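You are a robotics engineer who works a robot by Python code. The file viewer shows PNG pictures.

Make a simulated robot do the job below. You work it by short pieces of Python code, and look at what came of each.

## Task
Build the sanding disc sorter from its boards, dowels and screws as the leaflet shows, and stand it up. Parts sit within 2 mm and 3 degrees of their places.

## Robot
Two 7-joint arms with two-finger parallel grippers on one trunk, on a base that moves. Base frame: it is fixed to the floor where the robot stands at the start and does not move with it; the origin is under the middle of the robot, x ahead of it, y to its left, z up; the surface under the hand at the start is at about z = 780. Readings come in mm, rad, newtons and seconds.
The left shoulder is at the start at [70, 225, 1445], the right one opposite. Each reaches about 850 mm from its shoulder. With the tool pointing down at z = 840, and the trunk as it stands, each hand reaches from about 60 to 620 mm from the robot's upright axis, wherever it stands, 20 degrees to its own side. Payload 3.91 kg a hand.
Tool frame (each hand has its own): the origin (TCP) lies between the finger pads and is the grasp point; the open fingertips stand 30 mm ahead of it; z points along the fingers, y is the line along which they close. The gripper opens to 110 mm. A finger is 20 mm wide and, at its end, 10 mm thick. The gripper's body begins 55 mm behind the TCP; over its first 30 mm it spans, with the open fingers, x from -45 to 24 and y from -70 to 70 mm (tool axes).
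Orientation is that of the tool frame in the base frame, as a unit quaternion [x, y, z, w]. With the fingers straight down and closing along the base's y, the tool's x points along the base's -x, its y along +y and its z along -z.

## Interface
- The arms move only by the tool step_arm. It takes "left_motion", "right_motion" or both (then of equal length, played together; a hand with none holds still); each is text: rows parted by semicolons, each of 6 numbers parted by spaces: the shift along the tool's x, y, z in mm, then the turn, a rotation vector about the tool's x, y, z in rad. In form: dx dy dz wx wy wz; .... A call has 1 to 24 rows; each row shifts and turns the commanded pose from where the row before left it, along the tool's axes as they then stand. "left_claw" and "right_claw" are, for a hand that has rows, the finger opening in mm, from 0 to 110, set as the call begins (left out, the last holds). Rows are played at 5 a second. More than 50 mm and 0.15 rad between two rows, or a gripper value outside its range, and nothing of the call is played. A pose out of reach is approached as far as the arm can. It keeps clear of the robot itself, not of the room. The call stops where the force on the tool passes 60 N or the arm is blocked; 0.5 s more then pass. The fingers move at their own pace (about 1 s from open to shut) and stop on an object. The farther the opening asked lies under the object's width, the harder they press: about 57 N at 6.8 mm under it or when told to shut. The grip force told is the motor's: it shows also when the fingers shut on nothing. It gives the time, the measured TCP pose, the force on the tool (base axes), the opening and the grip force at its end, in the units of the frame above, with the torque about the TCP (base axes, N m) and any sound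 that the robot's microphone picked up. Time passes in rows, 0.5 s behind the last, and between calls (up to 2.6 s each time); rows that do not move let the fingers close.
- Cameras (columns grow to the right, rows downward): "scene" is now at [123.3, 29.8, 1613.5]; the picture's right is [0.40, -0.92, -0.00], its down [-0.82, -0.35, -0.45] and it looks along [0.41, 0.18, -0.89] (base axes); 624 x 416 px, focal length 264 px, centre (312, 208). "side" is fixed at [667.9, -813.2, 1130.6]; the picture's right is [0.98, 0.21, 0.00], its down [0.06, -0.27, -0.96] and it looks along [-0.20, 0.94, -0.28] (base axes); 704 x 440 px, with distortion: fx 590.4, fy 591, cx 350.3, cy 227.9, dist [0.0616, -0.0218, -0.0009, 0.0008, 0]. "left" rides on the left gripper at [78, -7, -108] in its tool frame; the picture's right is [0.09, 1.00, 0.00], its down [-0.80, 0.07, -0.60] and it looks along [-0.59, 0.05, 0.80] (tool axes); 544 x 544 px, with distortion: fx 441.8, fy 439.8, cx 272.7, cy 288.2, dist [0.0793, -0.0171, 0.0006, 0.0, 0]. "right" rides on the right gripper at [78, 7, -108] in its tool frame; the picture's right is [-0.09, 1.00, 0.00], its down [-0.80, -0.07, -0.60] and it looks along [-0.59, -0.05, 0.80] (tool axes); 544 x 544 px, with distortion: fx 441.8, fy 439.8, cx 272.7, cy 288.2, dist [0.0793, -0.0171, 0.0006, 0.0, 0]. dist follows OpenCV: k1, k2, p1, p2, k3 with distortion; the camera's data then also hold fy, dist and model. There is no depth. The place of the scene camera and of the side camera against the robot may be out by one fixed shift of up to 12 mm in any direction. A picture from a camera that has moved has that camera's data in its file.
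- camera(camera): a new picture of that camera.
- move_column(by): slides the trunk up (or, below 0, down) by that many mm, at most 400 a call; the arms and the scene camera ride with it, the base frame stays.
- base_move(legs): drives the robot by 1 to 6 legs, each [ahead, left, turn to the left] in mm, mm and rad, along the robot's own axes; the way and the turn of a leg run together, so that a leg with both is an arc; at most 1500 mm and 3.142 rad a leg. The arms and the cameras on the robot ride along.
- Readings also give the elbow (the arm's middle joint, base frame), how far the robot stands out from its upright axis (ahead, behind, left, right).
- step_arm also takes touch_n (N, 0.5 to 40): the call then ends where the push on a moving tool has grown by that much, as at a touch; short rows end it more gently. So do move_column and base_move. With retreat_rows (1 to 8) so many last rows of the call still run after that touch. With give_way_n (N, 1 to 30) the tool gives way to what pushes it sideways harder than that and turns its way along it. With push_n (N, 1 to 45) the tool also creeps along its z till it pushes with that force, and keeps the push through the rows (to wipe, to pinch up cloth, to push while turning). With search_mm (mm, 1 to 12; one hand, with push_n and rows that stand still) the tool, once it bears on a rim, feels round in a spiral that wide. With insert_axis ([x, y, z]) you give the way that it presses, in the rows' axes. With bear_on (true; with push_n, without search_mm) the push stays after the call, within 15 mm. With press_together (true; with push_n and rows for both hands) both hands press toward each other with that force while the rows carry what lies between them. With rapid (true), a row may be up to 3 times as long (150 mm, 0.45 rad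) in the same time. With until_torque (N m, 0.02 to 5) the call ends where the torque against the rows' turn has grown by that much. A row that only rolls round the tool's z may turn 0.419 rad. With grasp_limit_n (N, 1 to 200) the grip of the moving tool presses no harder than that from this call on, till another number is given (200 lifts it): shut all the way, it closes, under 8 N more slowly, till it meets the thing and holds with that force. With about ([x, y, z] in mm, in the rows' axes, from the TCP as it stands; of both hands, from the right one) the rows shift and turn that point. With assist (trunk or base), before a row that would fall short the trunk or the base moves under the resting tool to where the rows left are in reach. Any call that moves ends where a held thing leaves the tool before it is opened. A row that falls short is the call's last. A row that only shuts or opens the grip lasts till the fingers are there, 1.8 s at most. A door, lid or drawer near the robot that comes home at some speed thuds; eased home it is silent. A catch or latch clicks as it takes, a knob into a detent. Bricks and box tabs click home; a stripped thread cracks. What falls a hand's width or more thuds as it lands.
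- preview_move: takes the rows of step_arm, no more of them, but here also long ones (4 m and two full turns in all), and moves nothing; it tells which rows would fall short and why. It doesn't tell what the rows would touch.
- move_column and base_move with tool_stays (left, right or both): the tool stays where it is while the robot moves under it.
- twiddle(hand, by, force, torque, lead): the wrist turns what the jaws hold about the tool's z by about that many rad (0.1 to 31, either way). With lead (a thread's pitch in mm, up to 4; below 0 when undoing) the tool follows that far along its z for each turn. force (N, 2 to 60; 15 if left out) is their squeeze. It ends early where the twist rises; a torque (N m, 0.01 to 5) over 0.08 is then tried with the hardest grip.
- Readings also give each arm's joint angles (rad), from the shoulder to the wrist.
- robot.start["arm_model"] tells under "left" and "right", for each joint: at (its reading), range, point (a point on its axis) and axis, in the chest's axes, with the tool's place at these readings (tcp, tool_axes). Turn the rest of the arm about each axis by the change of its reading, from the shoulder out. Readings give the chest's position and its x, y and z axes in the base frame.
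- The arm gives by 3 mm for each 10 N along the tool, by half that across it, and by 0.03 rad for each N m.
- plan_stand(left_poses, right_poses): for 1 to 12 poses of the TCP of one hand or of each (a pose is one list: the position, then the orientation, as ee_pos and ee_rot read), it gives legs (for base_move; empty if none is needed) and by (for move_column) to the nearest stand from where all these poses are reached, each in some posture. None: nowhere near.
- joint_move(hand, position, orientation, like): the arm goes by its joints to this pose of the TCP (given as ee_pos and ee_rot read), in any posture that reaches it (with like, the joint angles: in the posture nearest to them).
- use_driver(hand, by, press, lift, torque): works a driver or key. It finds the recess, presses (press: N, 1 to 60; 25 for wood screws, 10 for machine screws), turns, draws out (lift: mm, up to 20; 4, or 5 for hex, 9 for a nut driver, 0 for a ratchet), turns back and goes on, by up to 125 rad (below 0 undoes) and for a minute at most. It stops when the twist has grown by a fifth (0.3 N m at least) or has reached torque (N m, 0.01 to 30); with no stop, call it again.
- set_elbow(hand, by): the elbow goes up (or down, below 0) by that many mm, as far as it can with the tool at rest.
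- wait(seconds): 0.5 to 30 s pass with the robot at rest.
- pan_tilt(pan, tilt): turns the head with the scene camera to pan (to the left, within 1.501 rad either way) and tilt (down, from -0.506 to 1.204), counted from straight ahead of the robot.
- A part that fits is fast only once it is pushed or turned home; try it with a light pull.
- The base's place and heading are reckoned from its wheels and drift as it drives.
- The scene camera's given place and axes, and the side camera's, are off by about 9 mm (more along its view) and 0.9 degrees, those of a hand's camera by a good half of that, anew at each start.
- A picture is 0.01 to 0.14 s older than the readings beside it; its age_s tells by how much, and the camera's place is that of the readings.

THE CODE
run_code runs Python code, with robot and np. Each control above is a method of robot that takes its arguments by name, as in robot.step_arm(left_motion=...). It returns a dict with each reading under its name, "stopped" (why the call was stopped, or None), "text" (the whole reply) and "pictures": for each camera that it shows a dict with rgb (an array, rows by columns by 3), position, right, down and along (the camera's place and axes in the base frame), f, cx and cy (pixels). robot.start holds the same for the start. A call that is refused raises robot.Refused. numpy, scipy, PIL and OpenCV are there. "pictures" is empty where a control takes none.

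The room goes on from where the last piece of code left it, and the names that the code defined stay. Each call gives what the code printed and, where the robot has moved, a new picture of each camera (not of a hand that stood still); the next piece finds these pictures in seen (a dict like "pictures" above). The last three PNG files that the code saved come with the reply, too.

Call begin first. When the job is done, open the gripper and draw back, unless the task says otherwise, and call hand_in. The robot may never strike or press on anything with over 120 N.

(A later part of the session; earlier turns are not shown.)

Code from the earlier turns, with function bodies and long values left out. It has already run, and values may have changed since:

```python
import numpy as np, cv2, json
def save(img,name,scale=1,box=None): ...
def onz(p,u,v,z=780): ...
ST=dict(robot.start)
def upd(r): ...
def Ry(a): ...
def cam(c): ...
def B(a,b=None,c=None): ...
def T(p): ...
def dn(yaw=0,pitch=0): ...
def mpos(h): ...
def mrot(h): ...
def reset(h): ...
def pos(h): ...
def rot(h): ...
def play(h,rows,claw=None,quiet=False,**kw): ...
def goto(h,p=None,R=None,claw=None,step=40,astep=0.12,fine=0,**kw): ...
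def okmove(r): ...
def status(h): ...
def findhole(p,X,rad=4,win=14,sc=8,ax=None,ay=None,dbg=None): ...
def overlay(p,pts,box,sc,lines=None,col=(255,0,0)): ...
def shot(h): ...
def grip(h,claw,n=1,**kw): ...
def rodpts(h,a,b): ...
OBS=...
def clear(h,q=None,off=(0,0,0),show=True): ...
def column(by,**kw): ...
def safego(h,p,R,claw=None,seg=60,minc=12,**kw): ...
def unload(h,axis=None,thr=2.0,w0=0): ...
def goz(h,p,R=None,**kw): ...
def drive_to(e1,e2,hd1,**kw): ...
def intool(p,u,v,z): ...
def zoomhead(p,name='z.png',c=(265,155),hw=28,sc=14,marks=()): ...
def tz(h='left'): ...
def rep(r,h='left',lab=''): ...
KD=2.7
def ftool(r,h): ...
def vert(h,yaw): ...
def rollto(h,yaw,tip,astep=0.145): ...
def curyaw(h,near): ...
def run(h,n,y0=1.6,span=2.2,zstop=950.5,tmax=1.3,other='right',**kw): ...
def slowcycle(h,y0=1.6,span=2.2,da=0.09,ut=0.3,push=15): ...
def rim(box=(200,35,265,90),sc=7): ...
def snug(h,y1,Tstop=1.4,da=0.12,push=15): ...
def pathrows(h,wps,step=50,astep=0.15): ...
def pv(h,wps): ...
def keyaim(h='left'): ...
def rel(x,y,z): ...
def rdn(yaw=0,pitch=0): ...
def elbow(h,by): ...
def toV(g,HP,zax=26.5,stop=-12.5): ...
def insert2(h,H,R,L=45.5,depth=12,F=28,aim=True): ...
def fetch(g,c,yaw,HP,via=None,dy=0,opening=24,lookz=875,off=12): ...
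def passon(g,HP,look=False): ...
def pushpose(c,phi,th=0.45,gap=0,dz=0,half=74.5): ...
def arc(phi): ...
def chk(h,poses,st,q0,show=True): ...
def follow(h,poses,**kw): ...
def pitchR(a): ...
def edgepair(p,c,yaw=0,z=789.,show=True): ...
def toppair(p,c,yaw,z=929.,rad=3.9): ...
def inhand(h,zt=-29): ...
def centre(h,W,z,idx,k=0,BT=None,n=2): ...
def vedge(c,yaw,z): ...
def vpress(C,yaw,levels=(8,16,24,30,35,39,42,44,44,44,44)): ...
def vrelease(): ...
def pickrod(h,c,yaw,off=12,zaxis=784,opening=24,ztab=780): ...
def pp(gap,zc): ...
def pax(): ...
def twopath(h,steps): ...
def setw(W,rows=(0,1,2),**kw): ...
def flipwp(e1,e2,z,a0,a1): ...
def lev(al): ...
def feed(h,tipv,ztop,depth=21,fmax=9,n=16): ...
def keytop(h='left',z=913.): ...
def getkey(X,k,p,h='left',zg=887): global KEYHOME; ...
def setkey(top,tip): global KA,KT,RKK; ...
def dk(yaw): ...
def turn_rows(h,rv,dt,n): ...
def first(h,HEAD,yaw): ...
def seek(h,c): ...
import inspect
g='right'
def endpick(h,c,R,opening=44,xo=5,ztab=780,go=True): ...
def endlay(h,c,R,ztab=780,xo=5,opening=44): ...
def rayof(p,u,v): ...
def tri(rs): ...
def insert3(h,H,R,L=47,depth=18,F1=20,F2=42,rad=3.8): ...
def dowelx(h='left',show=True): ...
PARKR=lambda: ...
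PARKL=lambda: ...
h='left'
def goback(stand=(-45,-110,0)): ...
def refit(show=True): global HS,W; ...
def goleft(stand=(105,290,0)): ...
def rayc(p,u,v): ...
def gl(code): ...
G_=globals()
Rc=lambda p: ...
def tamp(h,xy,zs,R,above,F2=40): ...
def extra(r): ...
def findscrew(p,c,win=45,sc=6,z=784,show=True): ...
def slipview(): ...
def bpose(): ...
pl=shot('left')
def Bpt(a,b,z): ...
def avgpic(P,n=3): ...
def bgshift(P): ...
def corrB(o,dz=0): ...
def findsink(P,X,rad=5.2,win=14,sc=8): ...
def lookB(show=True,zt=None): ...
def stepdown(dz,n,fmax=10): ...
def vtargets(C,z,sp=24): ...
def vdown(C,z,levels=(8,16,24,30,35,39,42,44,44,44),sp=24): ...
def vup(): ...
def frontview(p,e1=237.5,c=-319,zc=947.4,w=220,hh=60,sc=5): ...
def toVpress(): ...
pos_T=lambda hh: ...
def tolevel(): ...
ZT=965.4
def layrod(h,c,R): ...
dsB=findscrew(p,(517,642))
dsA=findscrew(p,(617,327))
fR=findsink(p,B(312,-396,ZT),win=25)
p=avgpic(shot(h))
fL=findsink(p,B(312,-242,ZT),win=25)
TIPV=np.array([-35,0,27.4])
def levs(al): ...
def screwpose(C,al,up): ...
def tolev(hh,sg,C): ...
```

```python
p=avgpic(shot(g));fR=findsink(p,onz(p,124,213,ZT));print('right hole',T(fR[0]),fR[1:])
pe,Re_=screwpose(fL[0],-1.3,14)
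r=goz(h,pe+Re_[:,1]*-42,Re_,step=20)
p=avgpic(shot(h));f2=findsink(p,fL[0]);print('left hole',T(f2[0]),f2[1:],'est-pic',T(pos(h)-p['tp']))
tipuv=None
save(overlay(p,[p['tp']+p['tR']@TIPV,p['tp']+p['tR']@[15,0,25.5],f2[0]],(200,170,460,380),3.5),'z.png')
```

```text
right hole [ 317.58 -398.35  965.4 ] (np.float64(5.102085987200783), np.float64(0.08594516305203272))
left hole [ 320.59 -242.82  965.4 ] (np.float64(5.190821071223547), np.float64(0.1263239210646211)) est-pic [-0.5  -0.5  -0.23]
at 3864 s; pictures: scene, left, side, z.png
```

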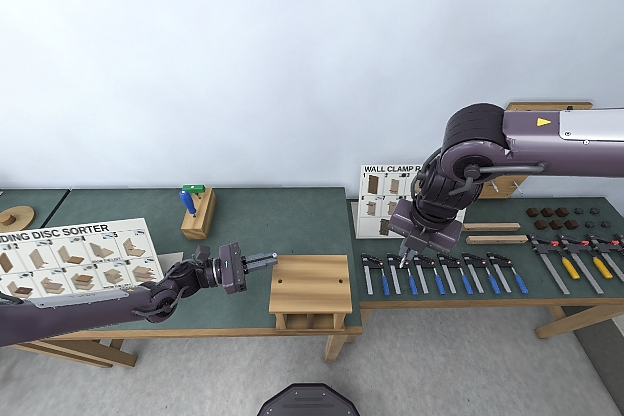

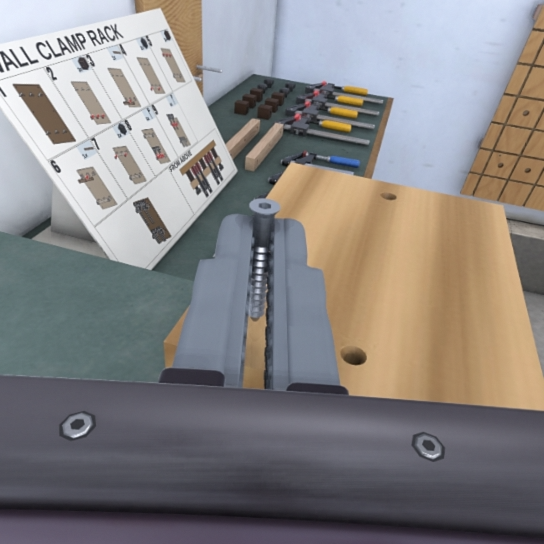

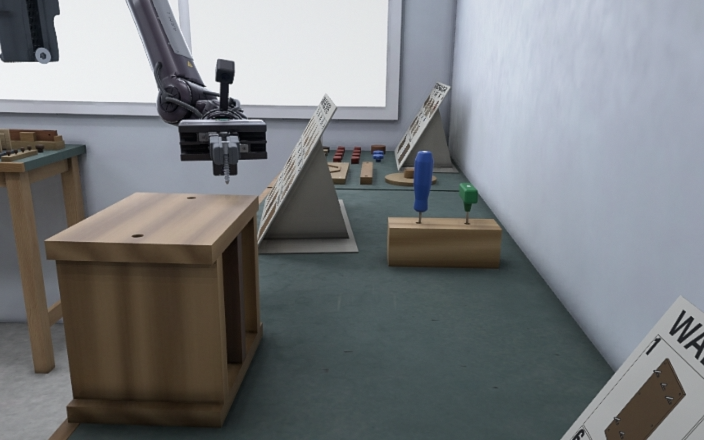

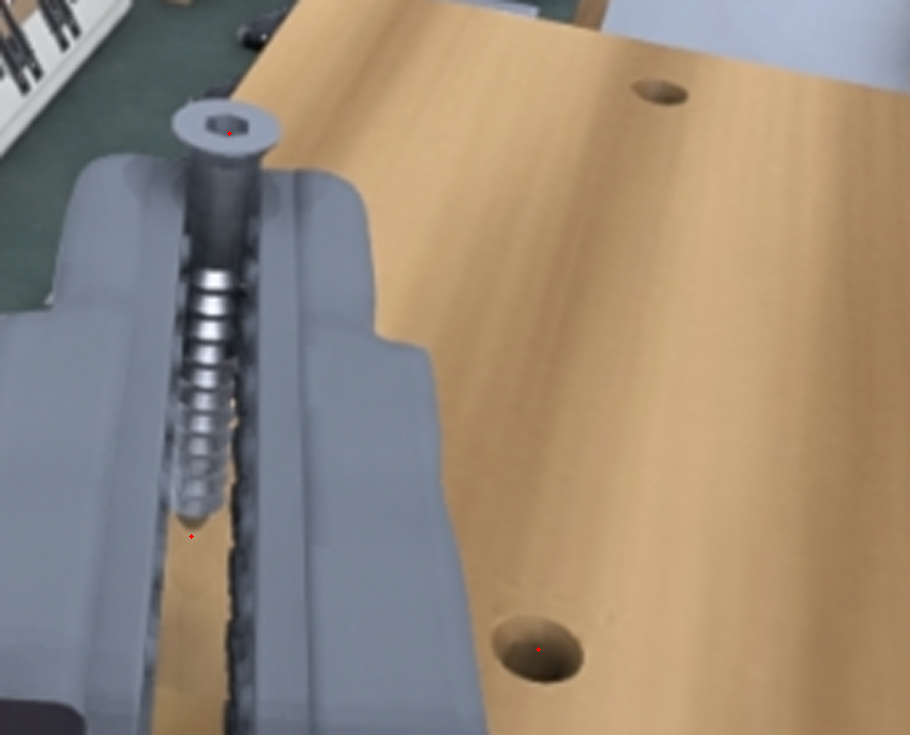

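```python
TIPV=np.array([-34.3,0,27.8])
CL=f2[0]*0.7+fL[0]*0.3+(pos(h)-p['tp'])*0.5
pe,Re_=screwpose(CL,-1.3,10);r=goz(h,pe,Re_,step=15)
pe,Re_=screwpose(CL,-1.3,2);r=goz(h,pe,Re_,step=5)
save(cam('side'),'s1.png',6,(160,150,230,215))
feed(h,TIPV,ZT,depth=20,fmax=7,n=18)
print();status(h)
```

```text
0.7 [-1.3  0.2  0.2] | 2.6 [-0.  -0.3 -0.2] | 5.0 [-0.4  0.5  0.1] | 5.8 [0.  0.1 0.3] | 8.2 [-0.5  2.5 -1.5] | 8.1 [-0.3  3.2  1.3] | 11.5 [-1.4  2.1  1.1] | 14.8 [-0.9  0.2  0.4] | 16.3 [-0.4 -0.6  0.3] | 17.5 [-0.5  0.7  0.6] | 20.8 [-1.  -0.2  0.8] | 20.2 [-0.8  0.   2.8] | 20.6 [-0.5  0.1  5.9] | 20.8 [-2.5  1.2  8.9] | 
left T [ 313.36 -217.32  979.8 ] q [0.672, 0.792, -1.88, 1.288, 0.684, 0.81, -2.101] elb [ 108.  112. 1261.] F [-2.5  1.2  8.9] M [-0.23  0.04 -0.06] gap 5.3 57.3
at 3875 s; pictures: scene, left, side, s1.png
```

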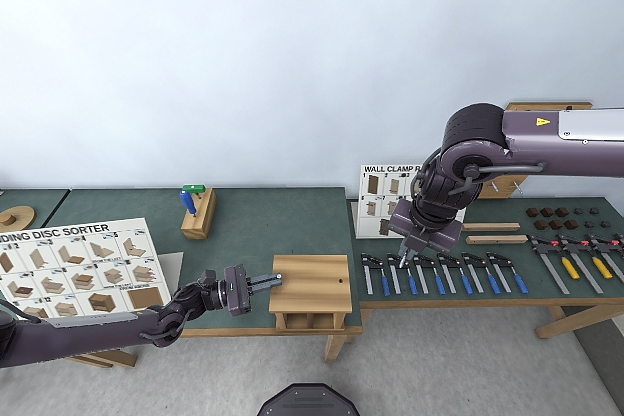

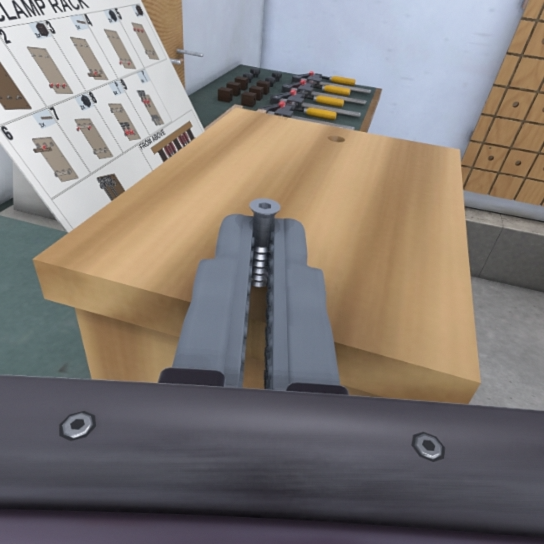

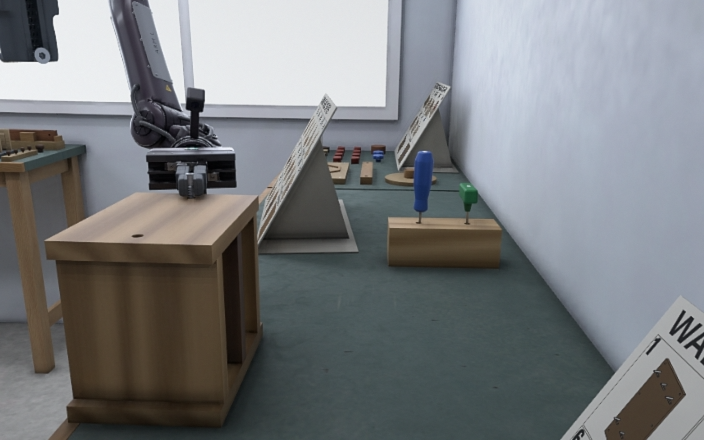

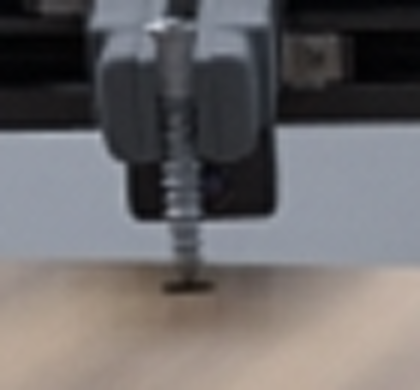

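```python
def letgo(hh):
    unload(hh,axis=[0,0,-1.])
    r=play(hh,[[0]*6]*2,claw=10);r=play(hh,[[0]*6]*3,claw=28);reset(hh)
    r=play(hh,[[2,0,-8,0,0,0],[4,0,-20,0,0,0],[20,0,-30,0,0,0],[35,0,-20,0,0,0]]);reset(hh)
letgo(h)
assert safego(h,pos(h)+B(0,50,40),lev(-1.3))
tolev(g,1,fR[0])
pe,Re_=screwpose(fR[0],1.3,14)
r=goz(g,pe+Re_[:,1]*42,Re_,step=20)
p=avgpic(shot(g));f3=findsink(p,fR[0]);print('right hole',T(f3[0]),f3[1:],'est-pic',T(pos(g)-p['tp']))
save(overlay(p,[p['tp']+p['tR']@TIPV,p['tp']+p['tR']@[15,0,25.5],f3[0]],(90,170,350,380),3.5),'z.png')
pl=avgpic(shot(h))
save(overlay(pl,[p['tp']+p['tR']@TIPV,p['tp']+p['tR']@[15,0,25.5],f3[0]],(150,100,400,300),3.5),'z2.png')
```

```text
right T [ 310.48 -443.57 1045.49] q [0.878, 1.011, -1.998, 1.566, 0.627, 0.782, -2.103] elb [  99. -781. 1320.] F [1.5 0.3 0.1] M [-0.   -0.02 -0.03] gap 5.4 56.9
Traceback (most recent call last):
  File "code316", line 10, in <module>
    p=avgpic(shot(g));f3=findsink(p,fR[0]);print('right hole',T(f3[0]),f3[1:],'est-pic',T(pos(g)-p['tp']))
                                                                ~~^^^
TypeError: 'NoneType' object is not subscriptable
at 3897 s; pictures: scene, right, left, side
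```

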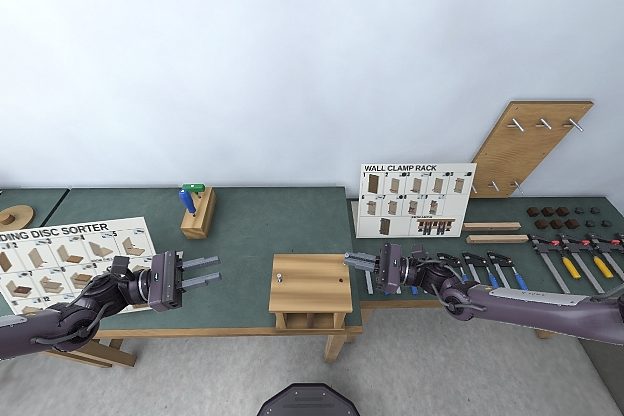

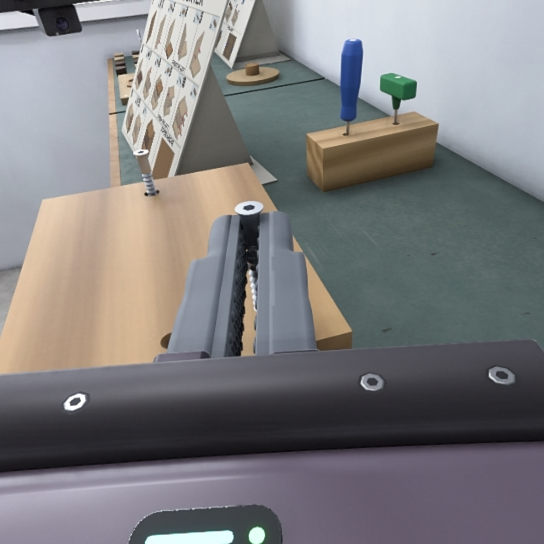

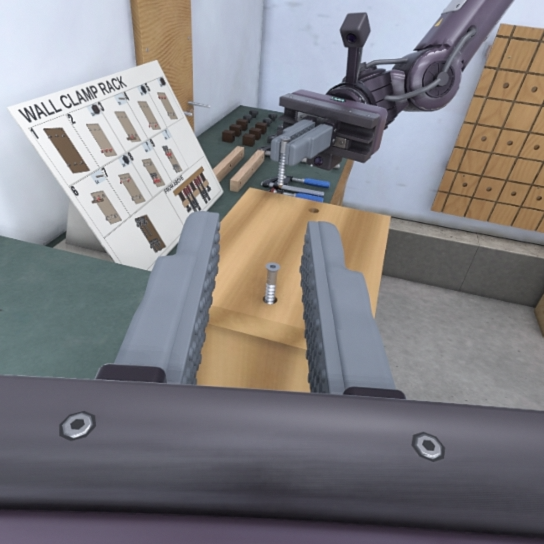

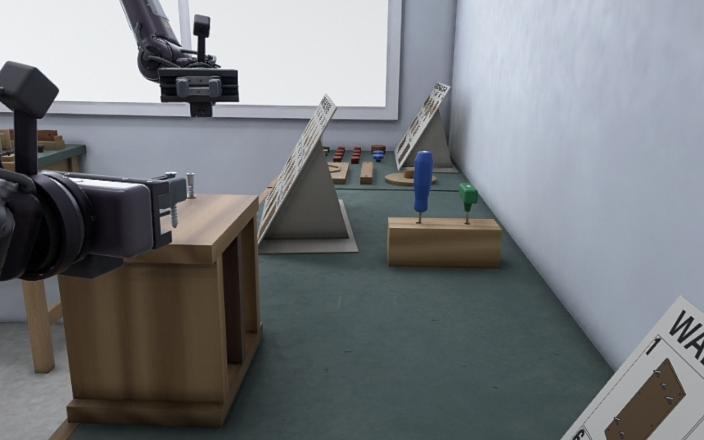

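```python
r=goz(g,pe+Re_[:,1]*-40,Re_,step=20)
p=avgpic(shot(g));f3=findsink(p,fR[0]);print('right hole',T(f3[0]),f3[1:],'est-pic',T(pos(g)-p['tp']))
save(overlay(p,[p['tp']+p['tR']@TIPV,p['tp']+p['tR']@[15,0,25.5],f3[0]],(180,170,440,380),3),'z.png')
pl=avgpic(shot(h))
save(overlay(pl,[p['tp']+p['tR']@TIPV,p['tp']+p['tR']@[15,0,25.5],f3[0]],(270,120,400,240),6),'z2.png')
```

```text
right hole [ 317.48 -396.37  965.4 ] (np.float64(5.245422762037199), np.float64(0.09965008603233487)) est-pic [ 0.45  0.52 -0.08]
at 3899 s; pictures: scene, right, side, z.png, z2.png
```

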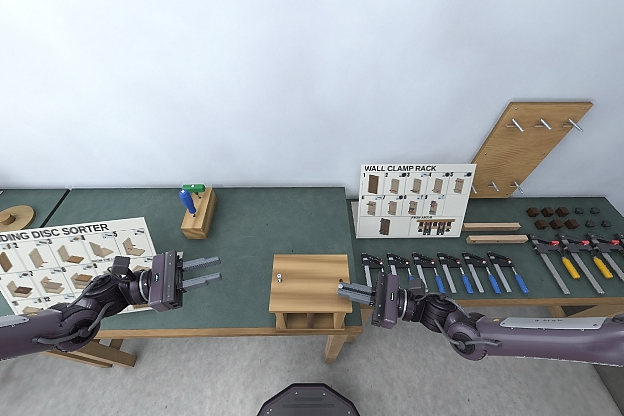

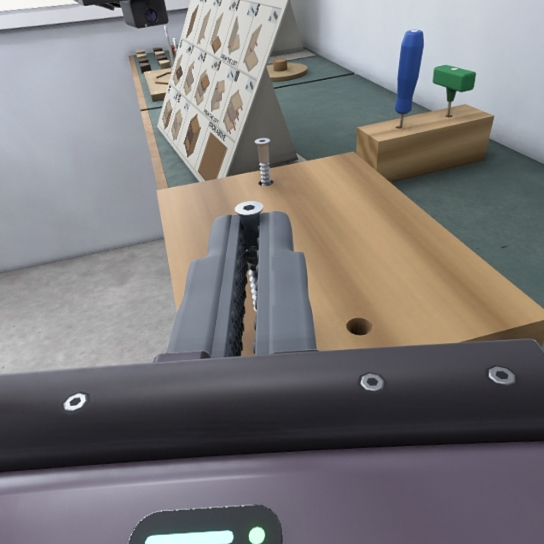

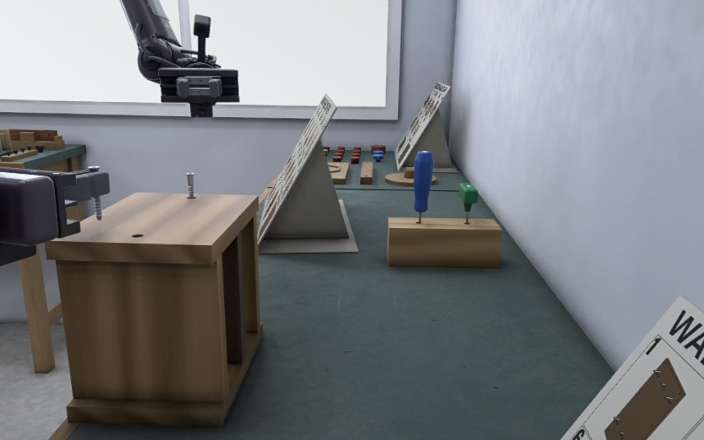

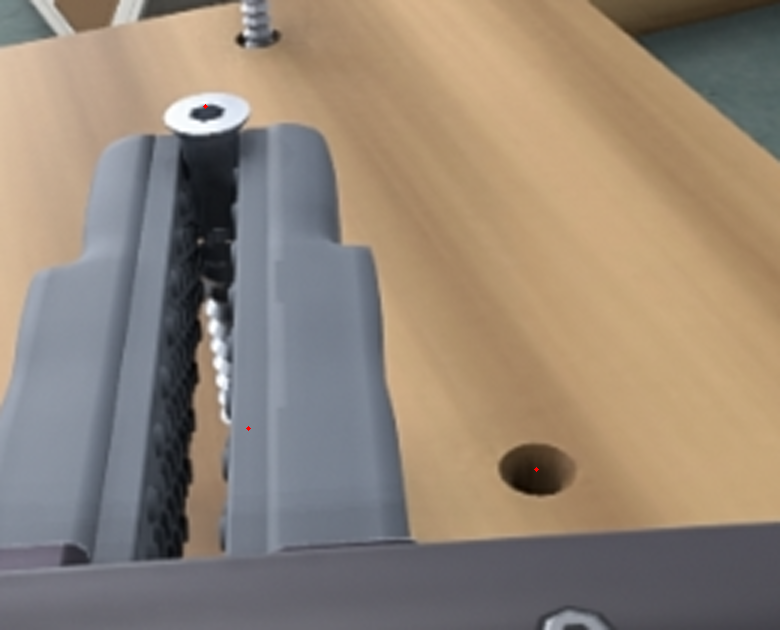

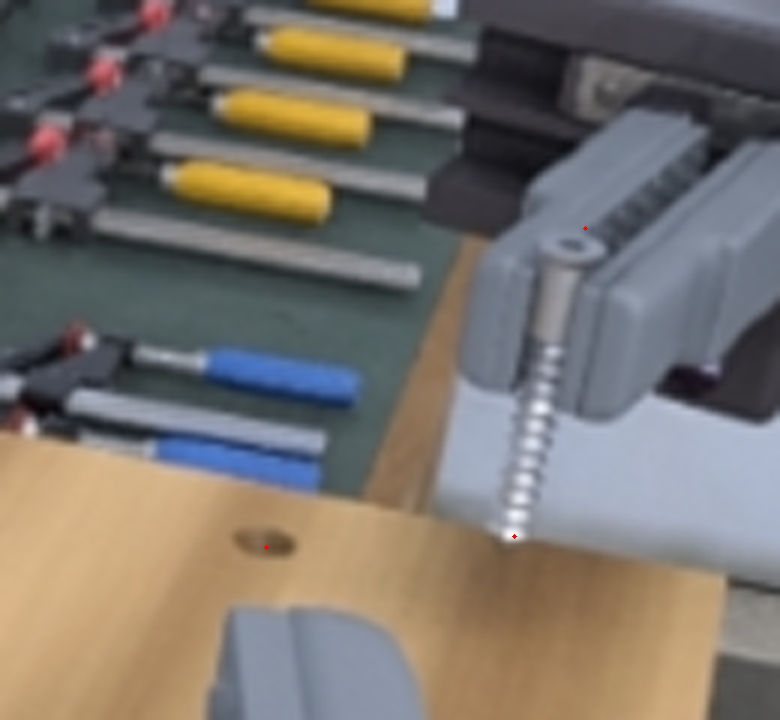

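```python
TIPV=np.array([-36,0,27.0])
CR=f3[0]*0.8+fR[0]*0.2+(pos(g)-p['tp'])*0.5
pe,Re_=screwpose(CR,1.3,12);r=goz(g,pe,Re_,step=15)
pe,Re_=screwpose(CR,1.3,2);r=goz(g,pe,Re_,step=5)
save(cam('side'),'s1.png',7,(105,190,175,255))
save(cam('left'),'z2.png',7,(280,160,350,230))
```

```text
at 3902 s; pictures: scene, right, side, s1.png, z2.png
```

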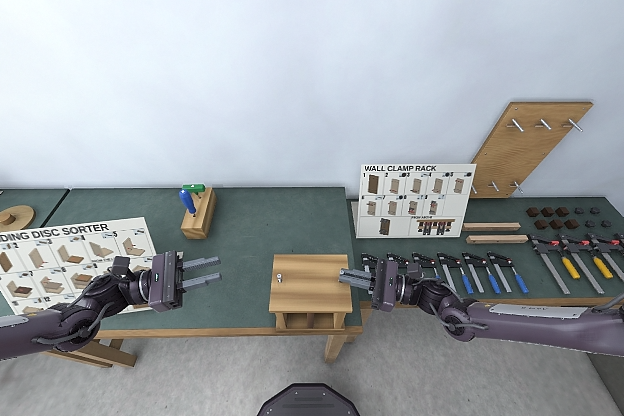

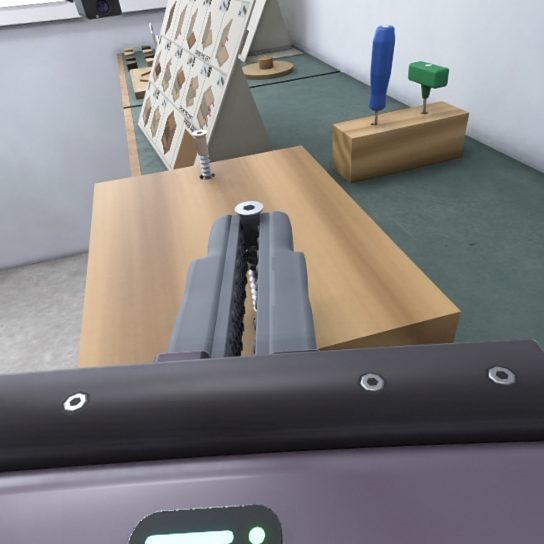

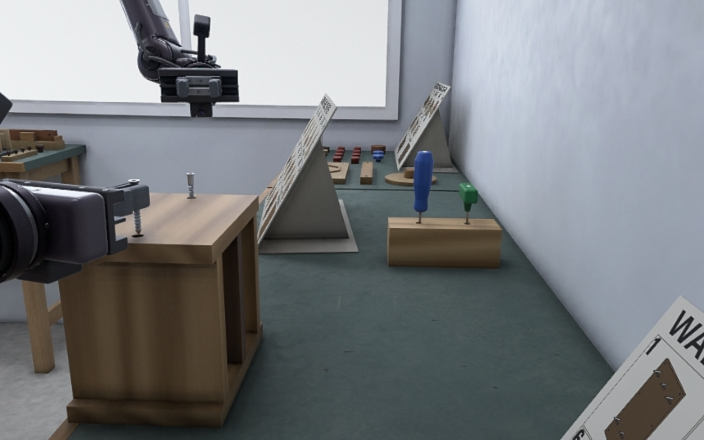

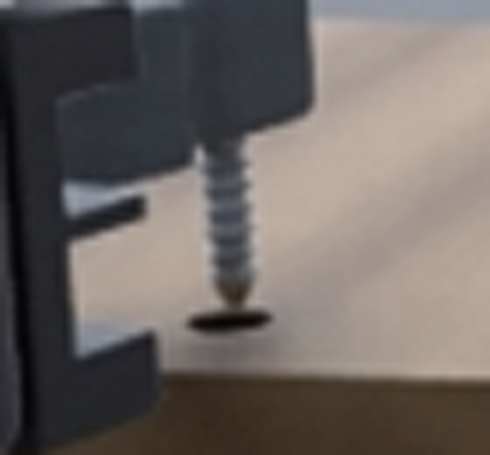

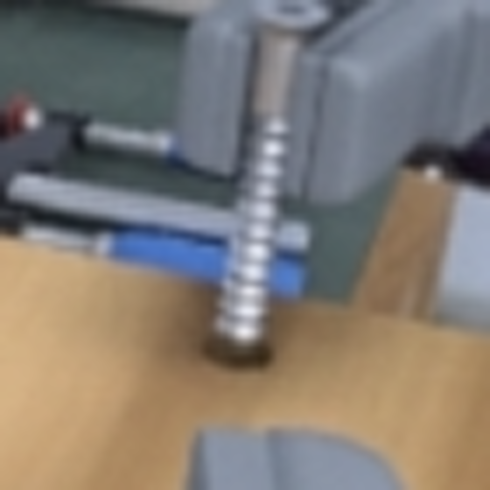

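```python
feed(g,TIPV,ZT,depth=20.5,fmax=7,n=18)
print();status(g)
dep=ZT-(mpos(g)+mrot(g)@TIPV)[2]
if dep>18.5: letgo(g)
```

```text
-0.4 [0.  0.2 0. ] | 0.3 [ 0.6 -1.1 -0.4] | 4.8 [-0.   1.1  0.1] | 3.7 [-0.6 -1.3  3.4] | 4.8 [-0.8 -2.3  5.9] | 5.6 [-1.2 -2.   6.2] | 5.9 [-1.  -1.1  6.6] | 6.1 [-2.3 -0.9  8.5] | 
right T [ 310.58 -423.36  996.2 ] q [0.749, 0.845, -1.95, 1.353, 0.703, 0.805, -2.08] elb [ 104. -751. 1280.] F [-2.3 -0.9  8.5] M [0.17 0.   0.07] gap 5.4 56.4
at 3905 s; pictures: scene, right, side
```

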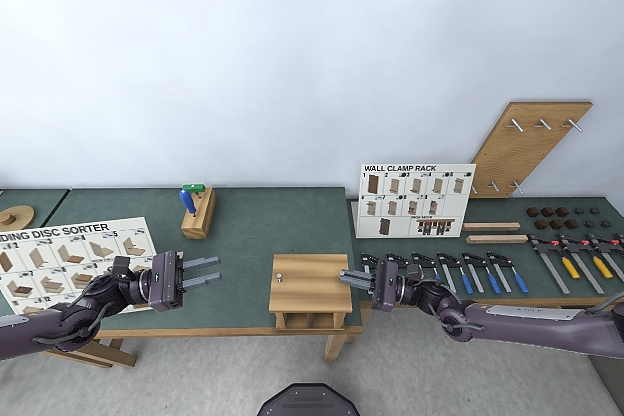

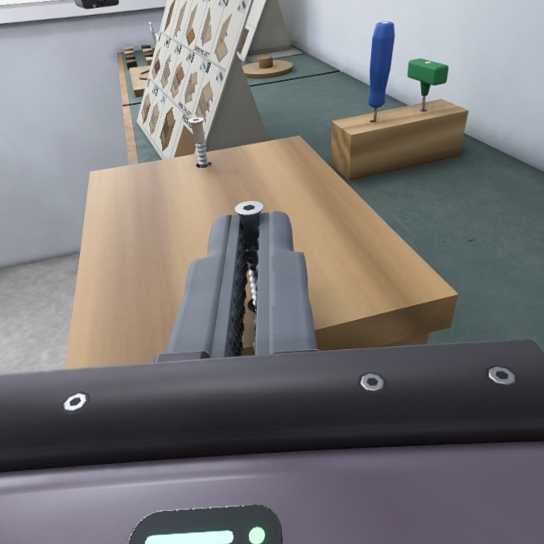

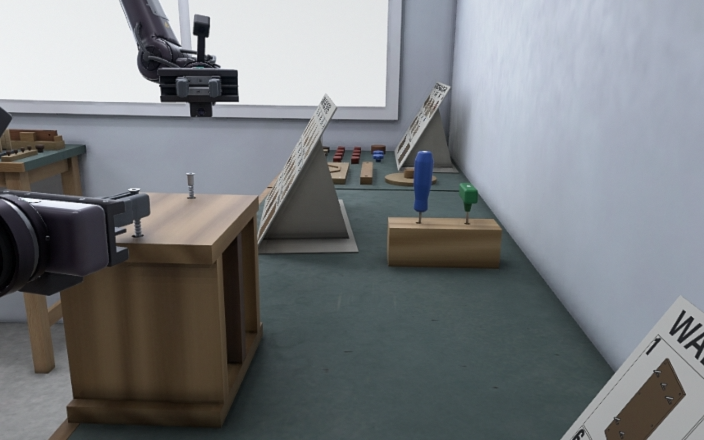

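```python
r=play(g,[np.r_[rot(g).T@B(0,0,2.5),0,0,0],np.r_[rot(g).T@B(-0.7,-1.2,1.5),0,0,0]]);reset(g)
print(T(mpos(g)+mrot(g)@TIPV),T(r['right_contact_force']))
feed(g,TIPV,ZT,depth=20.5,fmax=7,n=18)
print();status(g);print(T(mpos(g)+mrot(g)@TIPV))
```

```text
[ 317.29 -399.62  958.9 ] [-0.26  0.25  0.  ]
9.5 [ 0.   0.3 -0.8] | 8.8 [-0.2 -0.2  0.3] | 12.0 [-0.5 -0.3  0.4] | 13.9 [-0.8 -0.5  0.1] | 14.3 [-0.2  0.4 -0.2] | 17.7 [ 0.4 -0.7 -0.2] | 18.4 [ 0.2  0.2 -0.3] | 21.8 [0.4 0.  2.2] | 
right T [ 310.66 -425.3   980.7 ] q [0.714, 0.815, -1.932, 1.297, 0.712, 0.819, -2.077] elb [ 105. -743. 1272.] F [0.4 0.  2.2] M [ 0.02  0.01 -0.03] gap 5.4 56.7
[ 317.63 -400.77  943.63]
at 3910 s; pictures: scene, right, side
```

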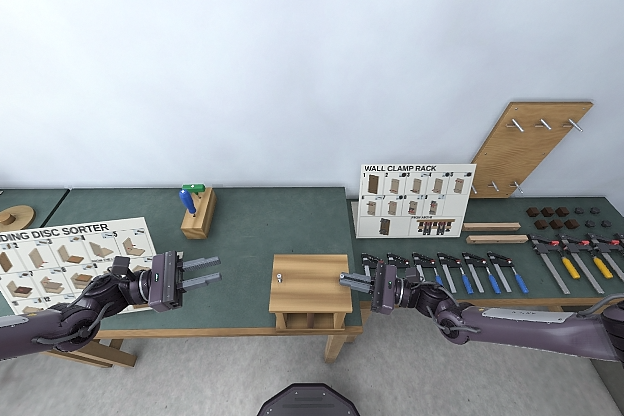

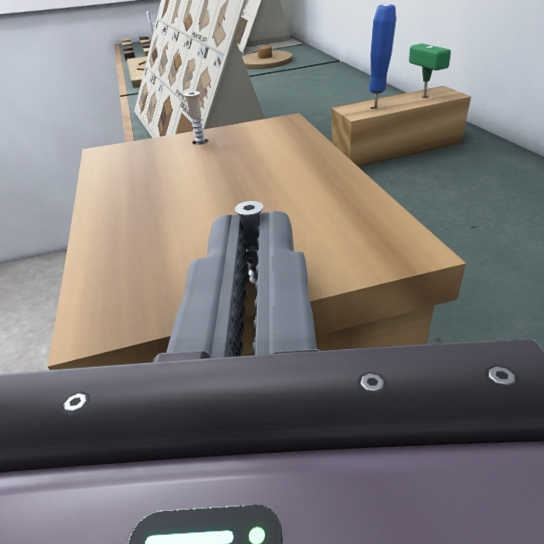

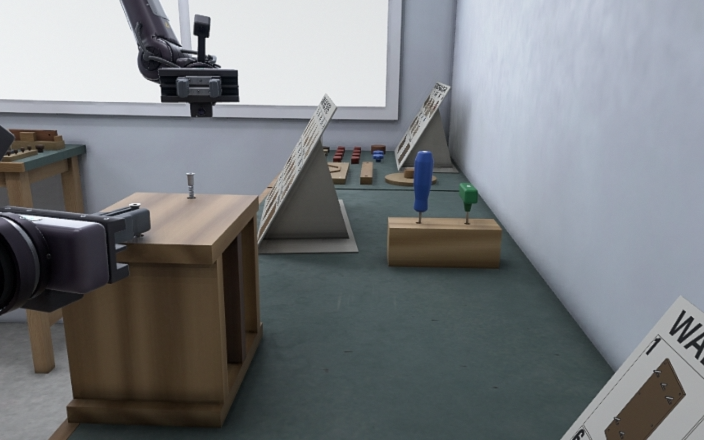

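```python
for i in range(2):
    r=play(g,[np.r_[rot(g).T@[0,0,-1.0],0,0,0]]);print(T(r['right_contact_force']).round(1))
letgo(g)
assert safego(g,pos(g)+B(0,-30,50),lev(1.3))
save(cam('side'),'s1.png',5,(100,160,230,255))
for hh,sg in((g,1),(h,-1)):
    q0=pos(hh).copy()
    for p_,R_ in [(q0+B(0,sg*10,20),dn(sg*4.44,-0.9)),(q0+B(20,sg*20,40),dn(sg*4.44,-0.3)),(q0+B(40,sg*20,50),dn(sg*3.1,0)),(q0+B(60,sg*20,50),dn(sg*1.57,0.1))]:
        assert safego(hh,p_,R_)
    status(hh)
```

```text
[-1.3 -1.1  4.8]
[-1.3 -1.3  7.5]
right T [ 349.93 -506.28 1144.96] q [1.745, 0.859, -1.918, 1.901, -1.241, 0.089, 1.023] elb [ 176. -754. 1479.] F [ 0.3 -0.1  0.3] M [-0.03  0.02  0.04] gap 28.6 0.0
left T [ 351.48 -114.4  1133.97] q [1.684, 0.895, -1.878, 1.894, -1.255, 0.052, 0.995] elb [ 174.  133. 1466.] F [-1.   1.2 -0.2] M [-0.01 -0.03 -0.01] gap 28.2 0.0
at 3944 s; pictures: scene, right, left, side, s1.png
```

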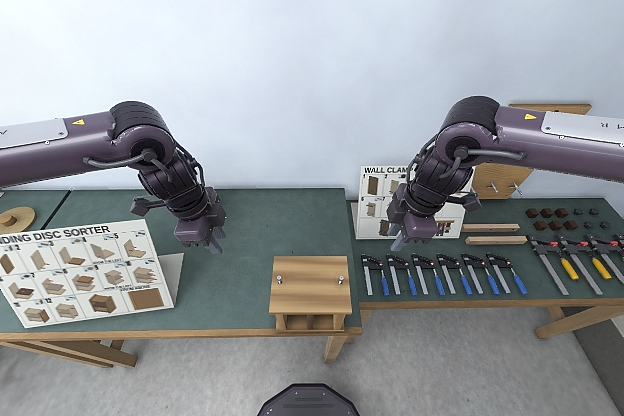

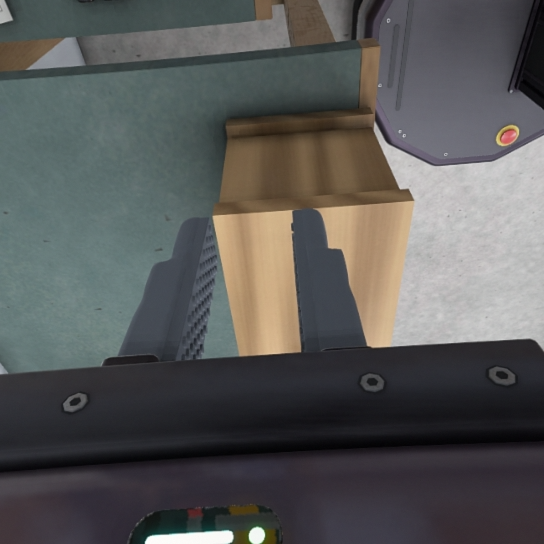

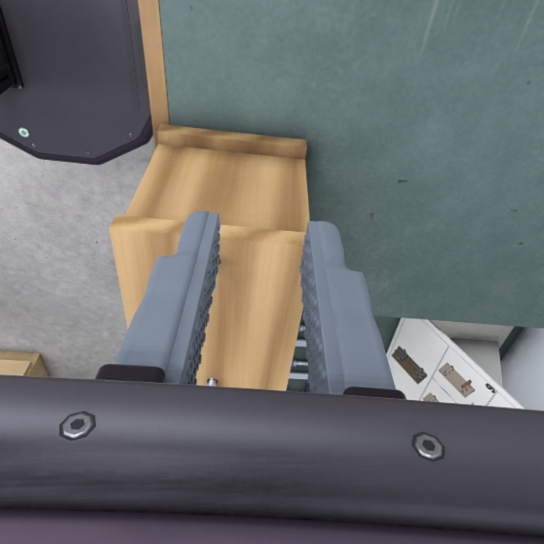

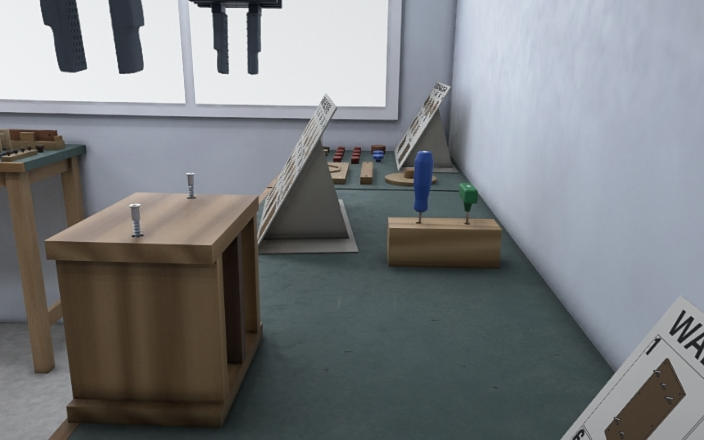

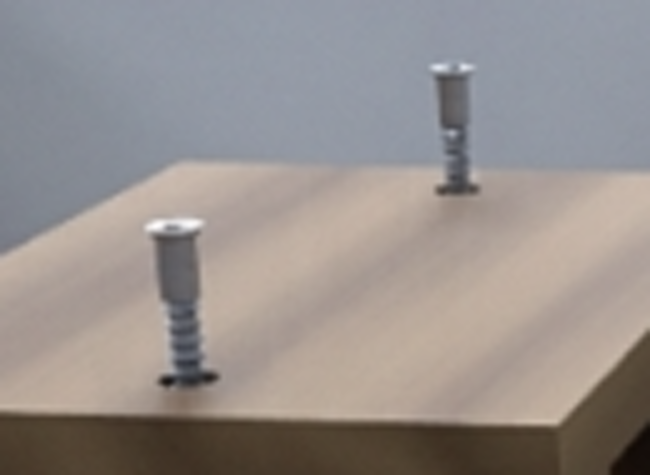

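```python
assert safego(h,rel(450,130,1160),dn(-np.pi/2,0),claw=38)
assert safego(g,rel(400,-250,1170),dn(1.3,0.4))
r=drive_to(-100,-30,0);r=drive_to(90,-30,0);clear(h);clear(g)
assert safego(h,B(686,100,1130),dn(-np.pi/2))
r=column(-80);clear(g)
assert safego(h,B(687,100,1020),dn(-np.pi/2))
X,k,p=keytop()
f=findhole(p,B(603,95,848),5.3,20);print(None if f is None else T(f[0]))
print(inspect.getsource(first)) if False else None
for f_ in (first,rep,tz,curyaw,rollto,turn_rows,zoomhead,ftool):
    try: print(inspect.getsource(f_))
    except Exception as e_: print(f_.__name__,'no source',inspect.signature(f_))
print(KD)
```

```text
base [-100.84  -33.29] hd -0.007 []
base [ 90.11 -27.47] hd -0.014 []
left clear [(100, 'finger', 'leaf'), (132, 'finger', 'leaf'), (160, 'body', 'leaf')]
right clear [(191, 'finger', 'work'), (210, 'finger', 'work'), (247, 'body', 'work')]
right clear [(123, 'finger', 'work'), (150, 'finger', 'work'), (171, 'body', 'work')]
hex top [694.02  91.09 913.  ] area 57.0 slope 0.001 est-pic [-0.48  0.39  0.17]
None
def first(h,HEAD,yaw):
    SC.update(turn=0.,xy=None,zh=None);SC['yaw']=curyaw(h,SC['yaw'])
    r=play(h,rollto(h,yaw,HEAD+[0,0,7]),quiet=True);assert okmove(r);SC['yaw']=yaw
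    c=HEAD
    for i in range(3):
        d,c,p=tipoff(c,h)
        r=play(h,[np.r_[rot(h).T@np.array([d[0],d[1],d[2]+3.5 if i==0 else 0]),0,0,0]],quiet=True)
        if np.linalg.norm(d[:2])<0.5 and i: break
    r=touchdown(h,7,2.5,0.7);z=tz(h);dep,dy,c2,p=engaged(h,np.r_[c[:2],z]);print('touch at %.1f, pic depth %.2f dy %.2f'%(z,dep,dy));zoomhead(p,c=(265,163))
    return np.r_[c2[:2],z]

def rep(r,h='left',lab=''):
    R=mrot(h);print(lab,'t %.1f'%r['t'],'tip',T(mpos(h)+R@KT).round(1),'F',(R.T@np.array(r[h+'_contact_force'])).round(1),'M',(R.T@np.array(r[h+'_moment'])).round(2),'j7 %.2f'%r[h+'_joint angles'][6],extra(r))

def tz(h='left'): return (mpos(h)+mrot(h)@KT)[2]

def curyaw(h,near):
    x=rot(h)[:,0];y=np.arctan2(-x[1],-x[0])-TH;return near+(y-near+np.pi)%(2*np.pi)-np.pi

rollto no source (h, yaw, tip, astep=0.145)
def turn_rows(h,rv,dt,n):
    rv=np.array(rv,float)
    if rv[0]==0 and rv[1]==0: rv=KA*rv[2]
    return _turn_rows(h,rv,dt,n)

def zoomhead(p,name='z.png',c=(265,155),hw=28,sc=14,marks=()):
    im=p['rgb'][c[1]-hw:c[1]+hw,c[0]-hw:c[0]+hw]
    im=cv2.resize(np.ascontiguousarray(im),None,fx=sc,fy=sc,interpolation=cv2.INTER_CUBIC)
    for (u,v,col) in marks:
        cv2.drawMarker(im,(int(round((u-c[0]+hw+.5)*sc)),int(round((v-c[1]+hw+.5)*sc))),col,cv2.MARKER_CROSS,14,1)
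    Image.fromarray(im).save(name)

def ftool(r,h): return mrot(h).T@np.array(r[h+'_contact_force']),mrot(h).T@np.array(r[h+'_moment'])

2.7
at 3961 s; pictures: scene, right, left, side, key.png
```

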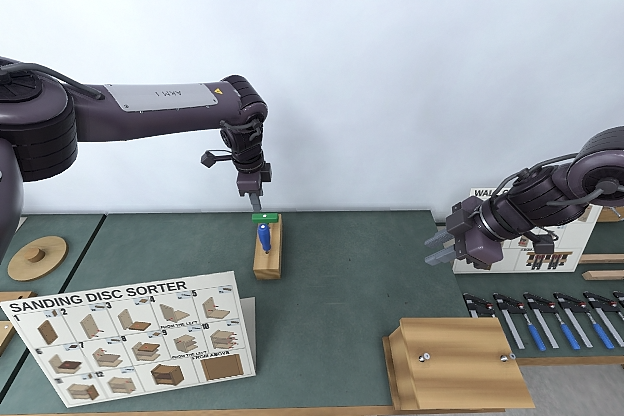

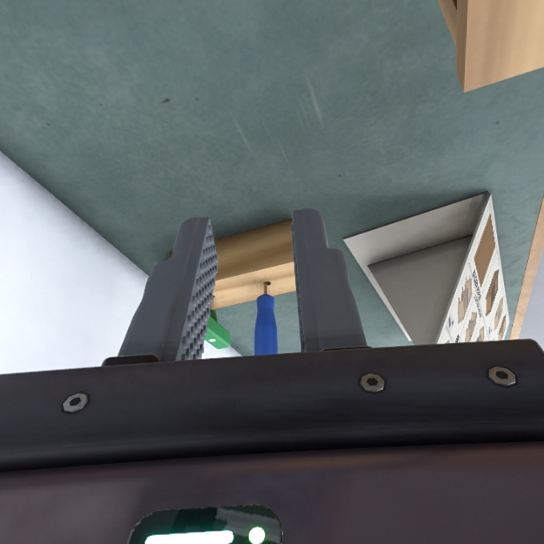

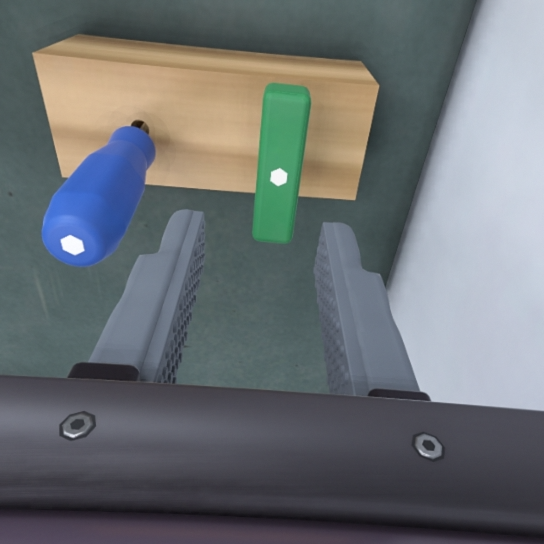

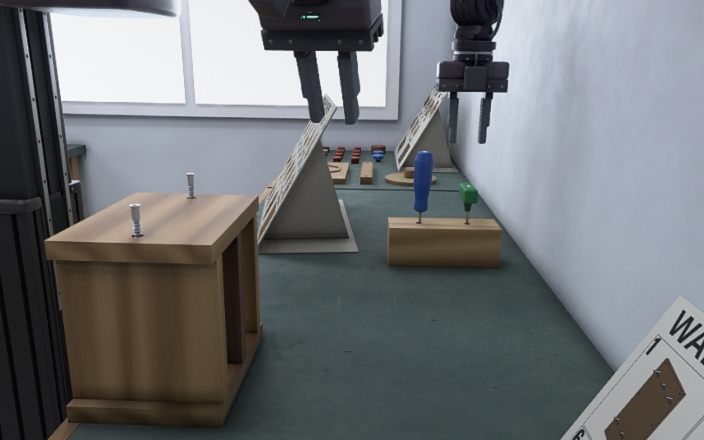

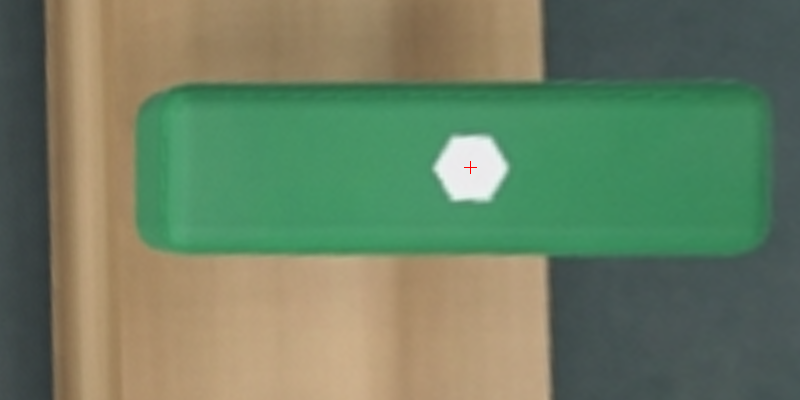

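```python
KH=np.array(T(X)[:2])+[2.2,-4.7]
Rk=dn(-np.pi/2-k,0.04);t=X+B(1.2,-1.0,0)+(pos(h)-p['tp'])*0.6
r=goto(h,np.r_[t[:2],950]+B(0,2,0),Rk,claw=38,step=15,fine=1)
r=goto(h,np.r_[t[:2],887],Rk,step=10,touch_n=5);assert okmove(r)
r=goto(h,np.r_[t[:2],887],Rk);status(h)
r=grip(h,0,3);status(h);assert 19<r['left_finger_gap']<24
KEYHOME=(mpos(h),mrot(h));OBS.pop('green',None)
r=goto(h,pos(h)+B(0,1,30),None,step=6);status(h)
r=goto(h,pos(h)+B(0,2,85),None,step=12);status(h)
assert safego(h,B(690,20,1060),dn(-np.pi/2))
p=avgpic(shot(h));zoomhead(p,c=(265,165));save(p,'z2.png',8,(225,325,290,390))
```

```text
left T [694.97  89.87 887.  ] q [1.382, 0.086, -2.196, 0.705, -0.946, 0.354, 0.799] elb [ 453.  203. 1293.] F [ 0.8  1.3 -0.2] M [0.03 0.   0.02] gap 38.0 0.0
left T [694.76  90.06 887.27] q [1.384, 0.086, -2.196, 0.707, -0.948, 0.353, 0.801] elb [ 453.  203. 1293.] F [-0.   0.6  0.8] M [ 0.02 -0.01  0.  ] gap 21.5 57.0
left T [694.91  91.48 917.31] q [1.456, 0.143, -2.155, 0.82, -0.995, 0.325, 0.813] elb [ 457.  220. 1315.] F [-0.2  0.3 -0.4] M [0.01 0.02 0.02] gap 20.6 57.0
left T [ 695.09   93.49 1002.35] q [1.623, 0.243, -2.072, 1.009, -1.136, 0.328, 0.831] elb [ 453.  250. 1364.] F [ 0.3  1.1 -0.4] M [ 0.02 -0.   -0.02] gap 20.6 57.1
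at 3975 s; pictures: scene, left, side, z.png, z2.png
```

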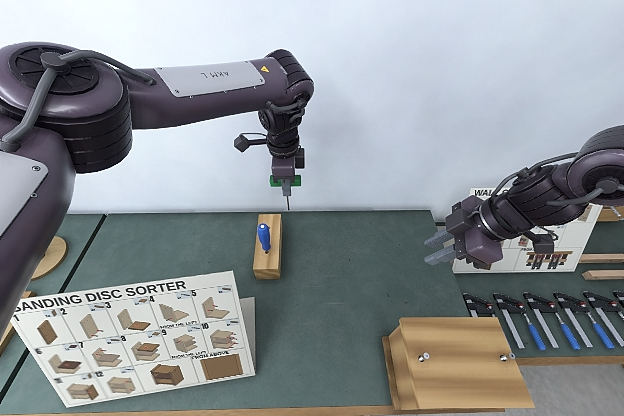

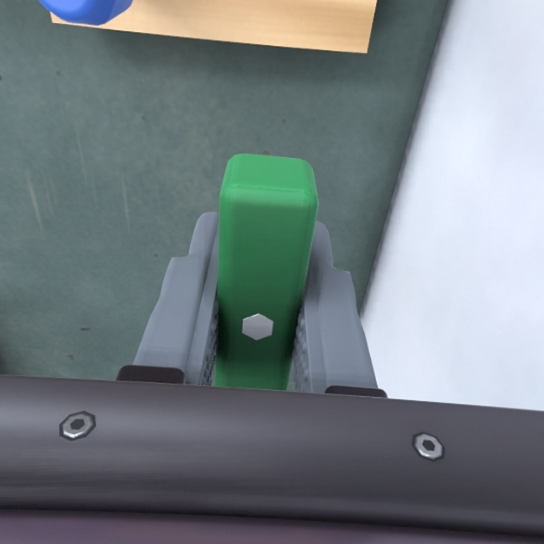

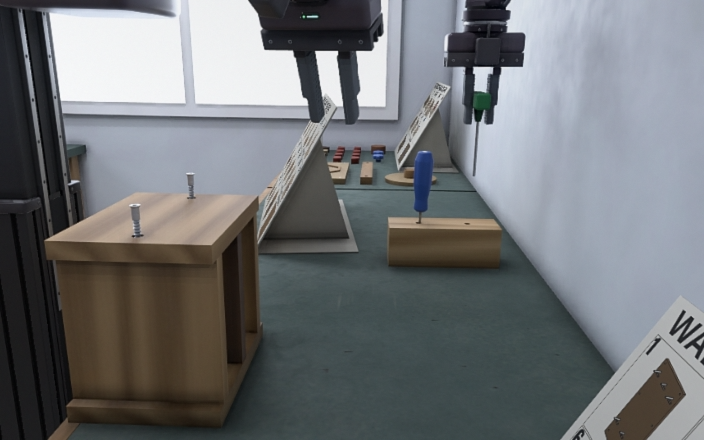

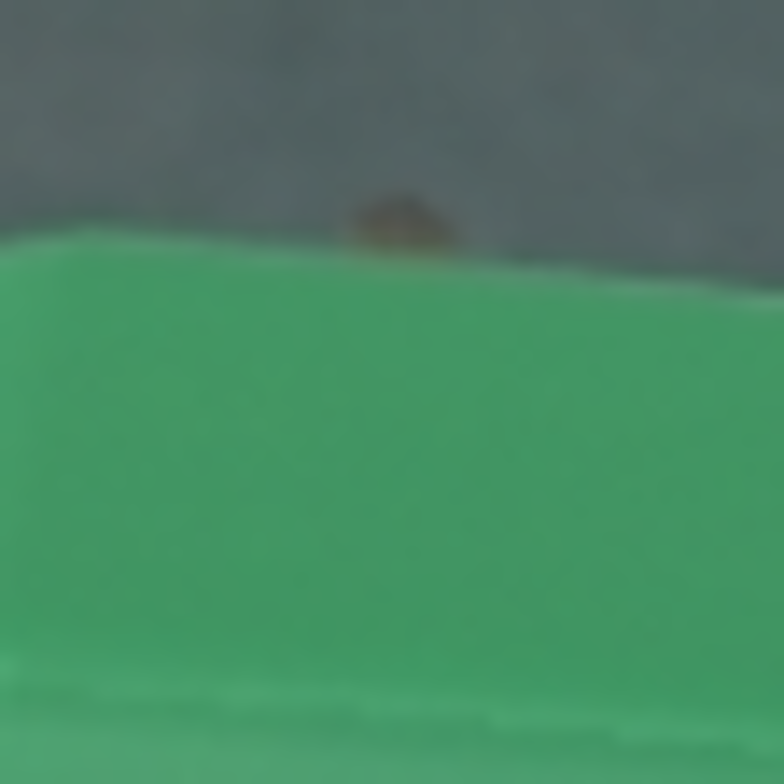

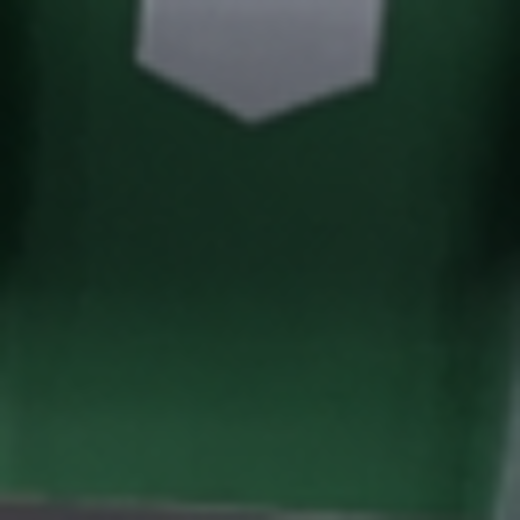

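```python
def hexpx(p):
    f=p['rgb'].astype(float);sub=f[290:385,225:290];m=((sub[...,0]>0.72*sub[...,1])&(sub[...,2]>0.72*sub[...,1])&(sub.sum(2)>190)).astype(np.uint8)
    n,lab,st_,ce=cv2.connectedComponentsWithStats(m);ks=[k for k in range(1,n) if 350<st_[k,4]<1200 and st_[k,0]>2]
    k=min(ks,key=lambda k:abs(ce[k][0]-32));return ce[k]+[225,290],st_[k,4],st_[k,2]
print('now',hexpx(p));print('before',hexpx(P_old) if 'P_old' in G_ else None)
r=upd(robot.wait(seconds=3));p2=shot(h);print('3 s later',hexpx(p2),r['left_finger_gap'])
c_px=hexpx(p2)[0]
for z_ in(-25.4,-20,-15,-12): print(z_,intool(p2,*c_px,z_).round(2),(intool(p2,c_px[0]+hexpx(p2)[2]/2,c_px[1],z_)-intool(p2,c_px[0]-hexpx(p2)[2]/2,c_px[1],z_)).round(2))
print('old top',intool(p2,256,357,-25.4).round(2))
for z_ in(102,108,112): print(z_,intool(p2,265.3,151,z_).round(2))
ps=cam('side');save(overlay(ps,[mpos(h)+mrot(h)@v for v in([0,20,30],[0,-20,30],[0,0,102],[0,0,112],[0,0,-25])],(440,60,530,200),6),'z.png')
```

```text
now (array([257.12, 326.1 ]), np.int32(646), np.int32(32))
before None
3 s later (array([257.02, 326.1 ]), np.int32(654), np.int32(32)) 20.6
-25.4 [ 10.18  -0.48 -25.4 ] [ 0.72  7.3  -0.  ]
-20 [  5.39  -0.3  -20.  ] [0.77 7.82 0.  ]
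-15 [  0.96  -0.15 -15.  ] [0.82 8.3  0.  ]
-12 [ -1.7   -0.05 -12.  ] [0.85 8.58 0.  ]
old top [  0.19   0.02 -25.4 ]
102 [  5.96  -0.56 102.  ]
108 [  3.84  -0.49 108.  ]
112 [  2.43  -0.45 112.  ]
at 3978 s; pictures: scene, side, z.png
```

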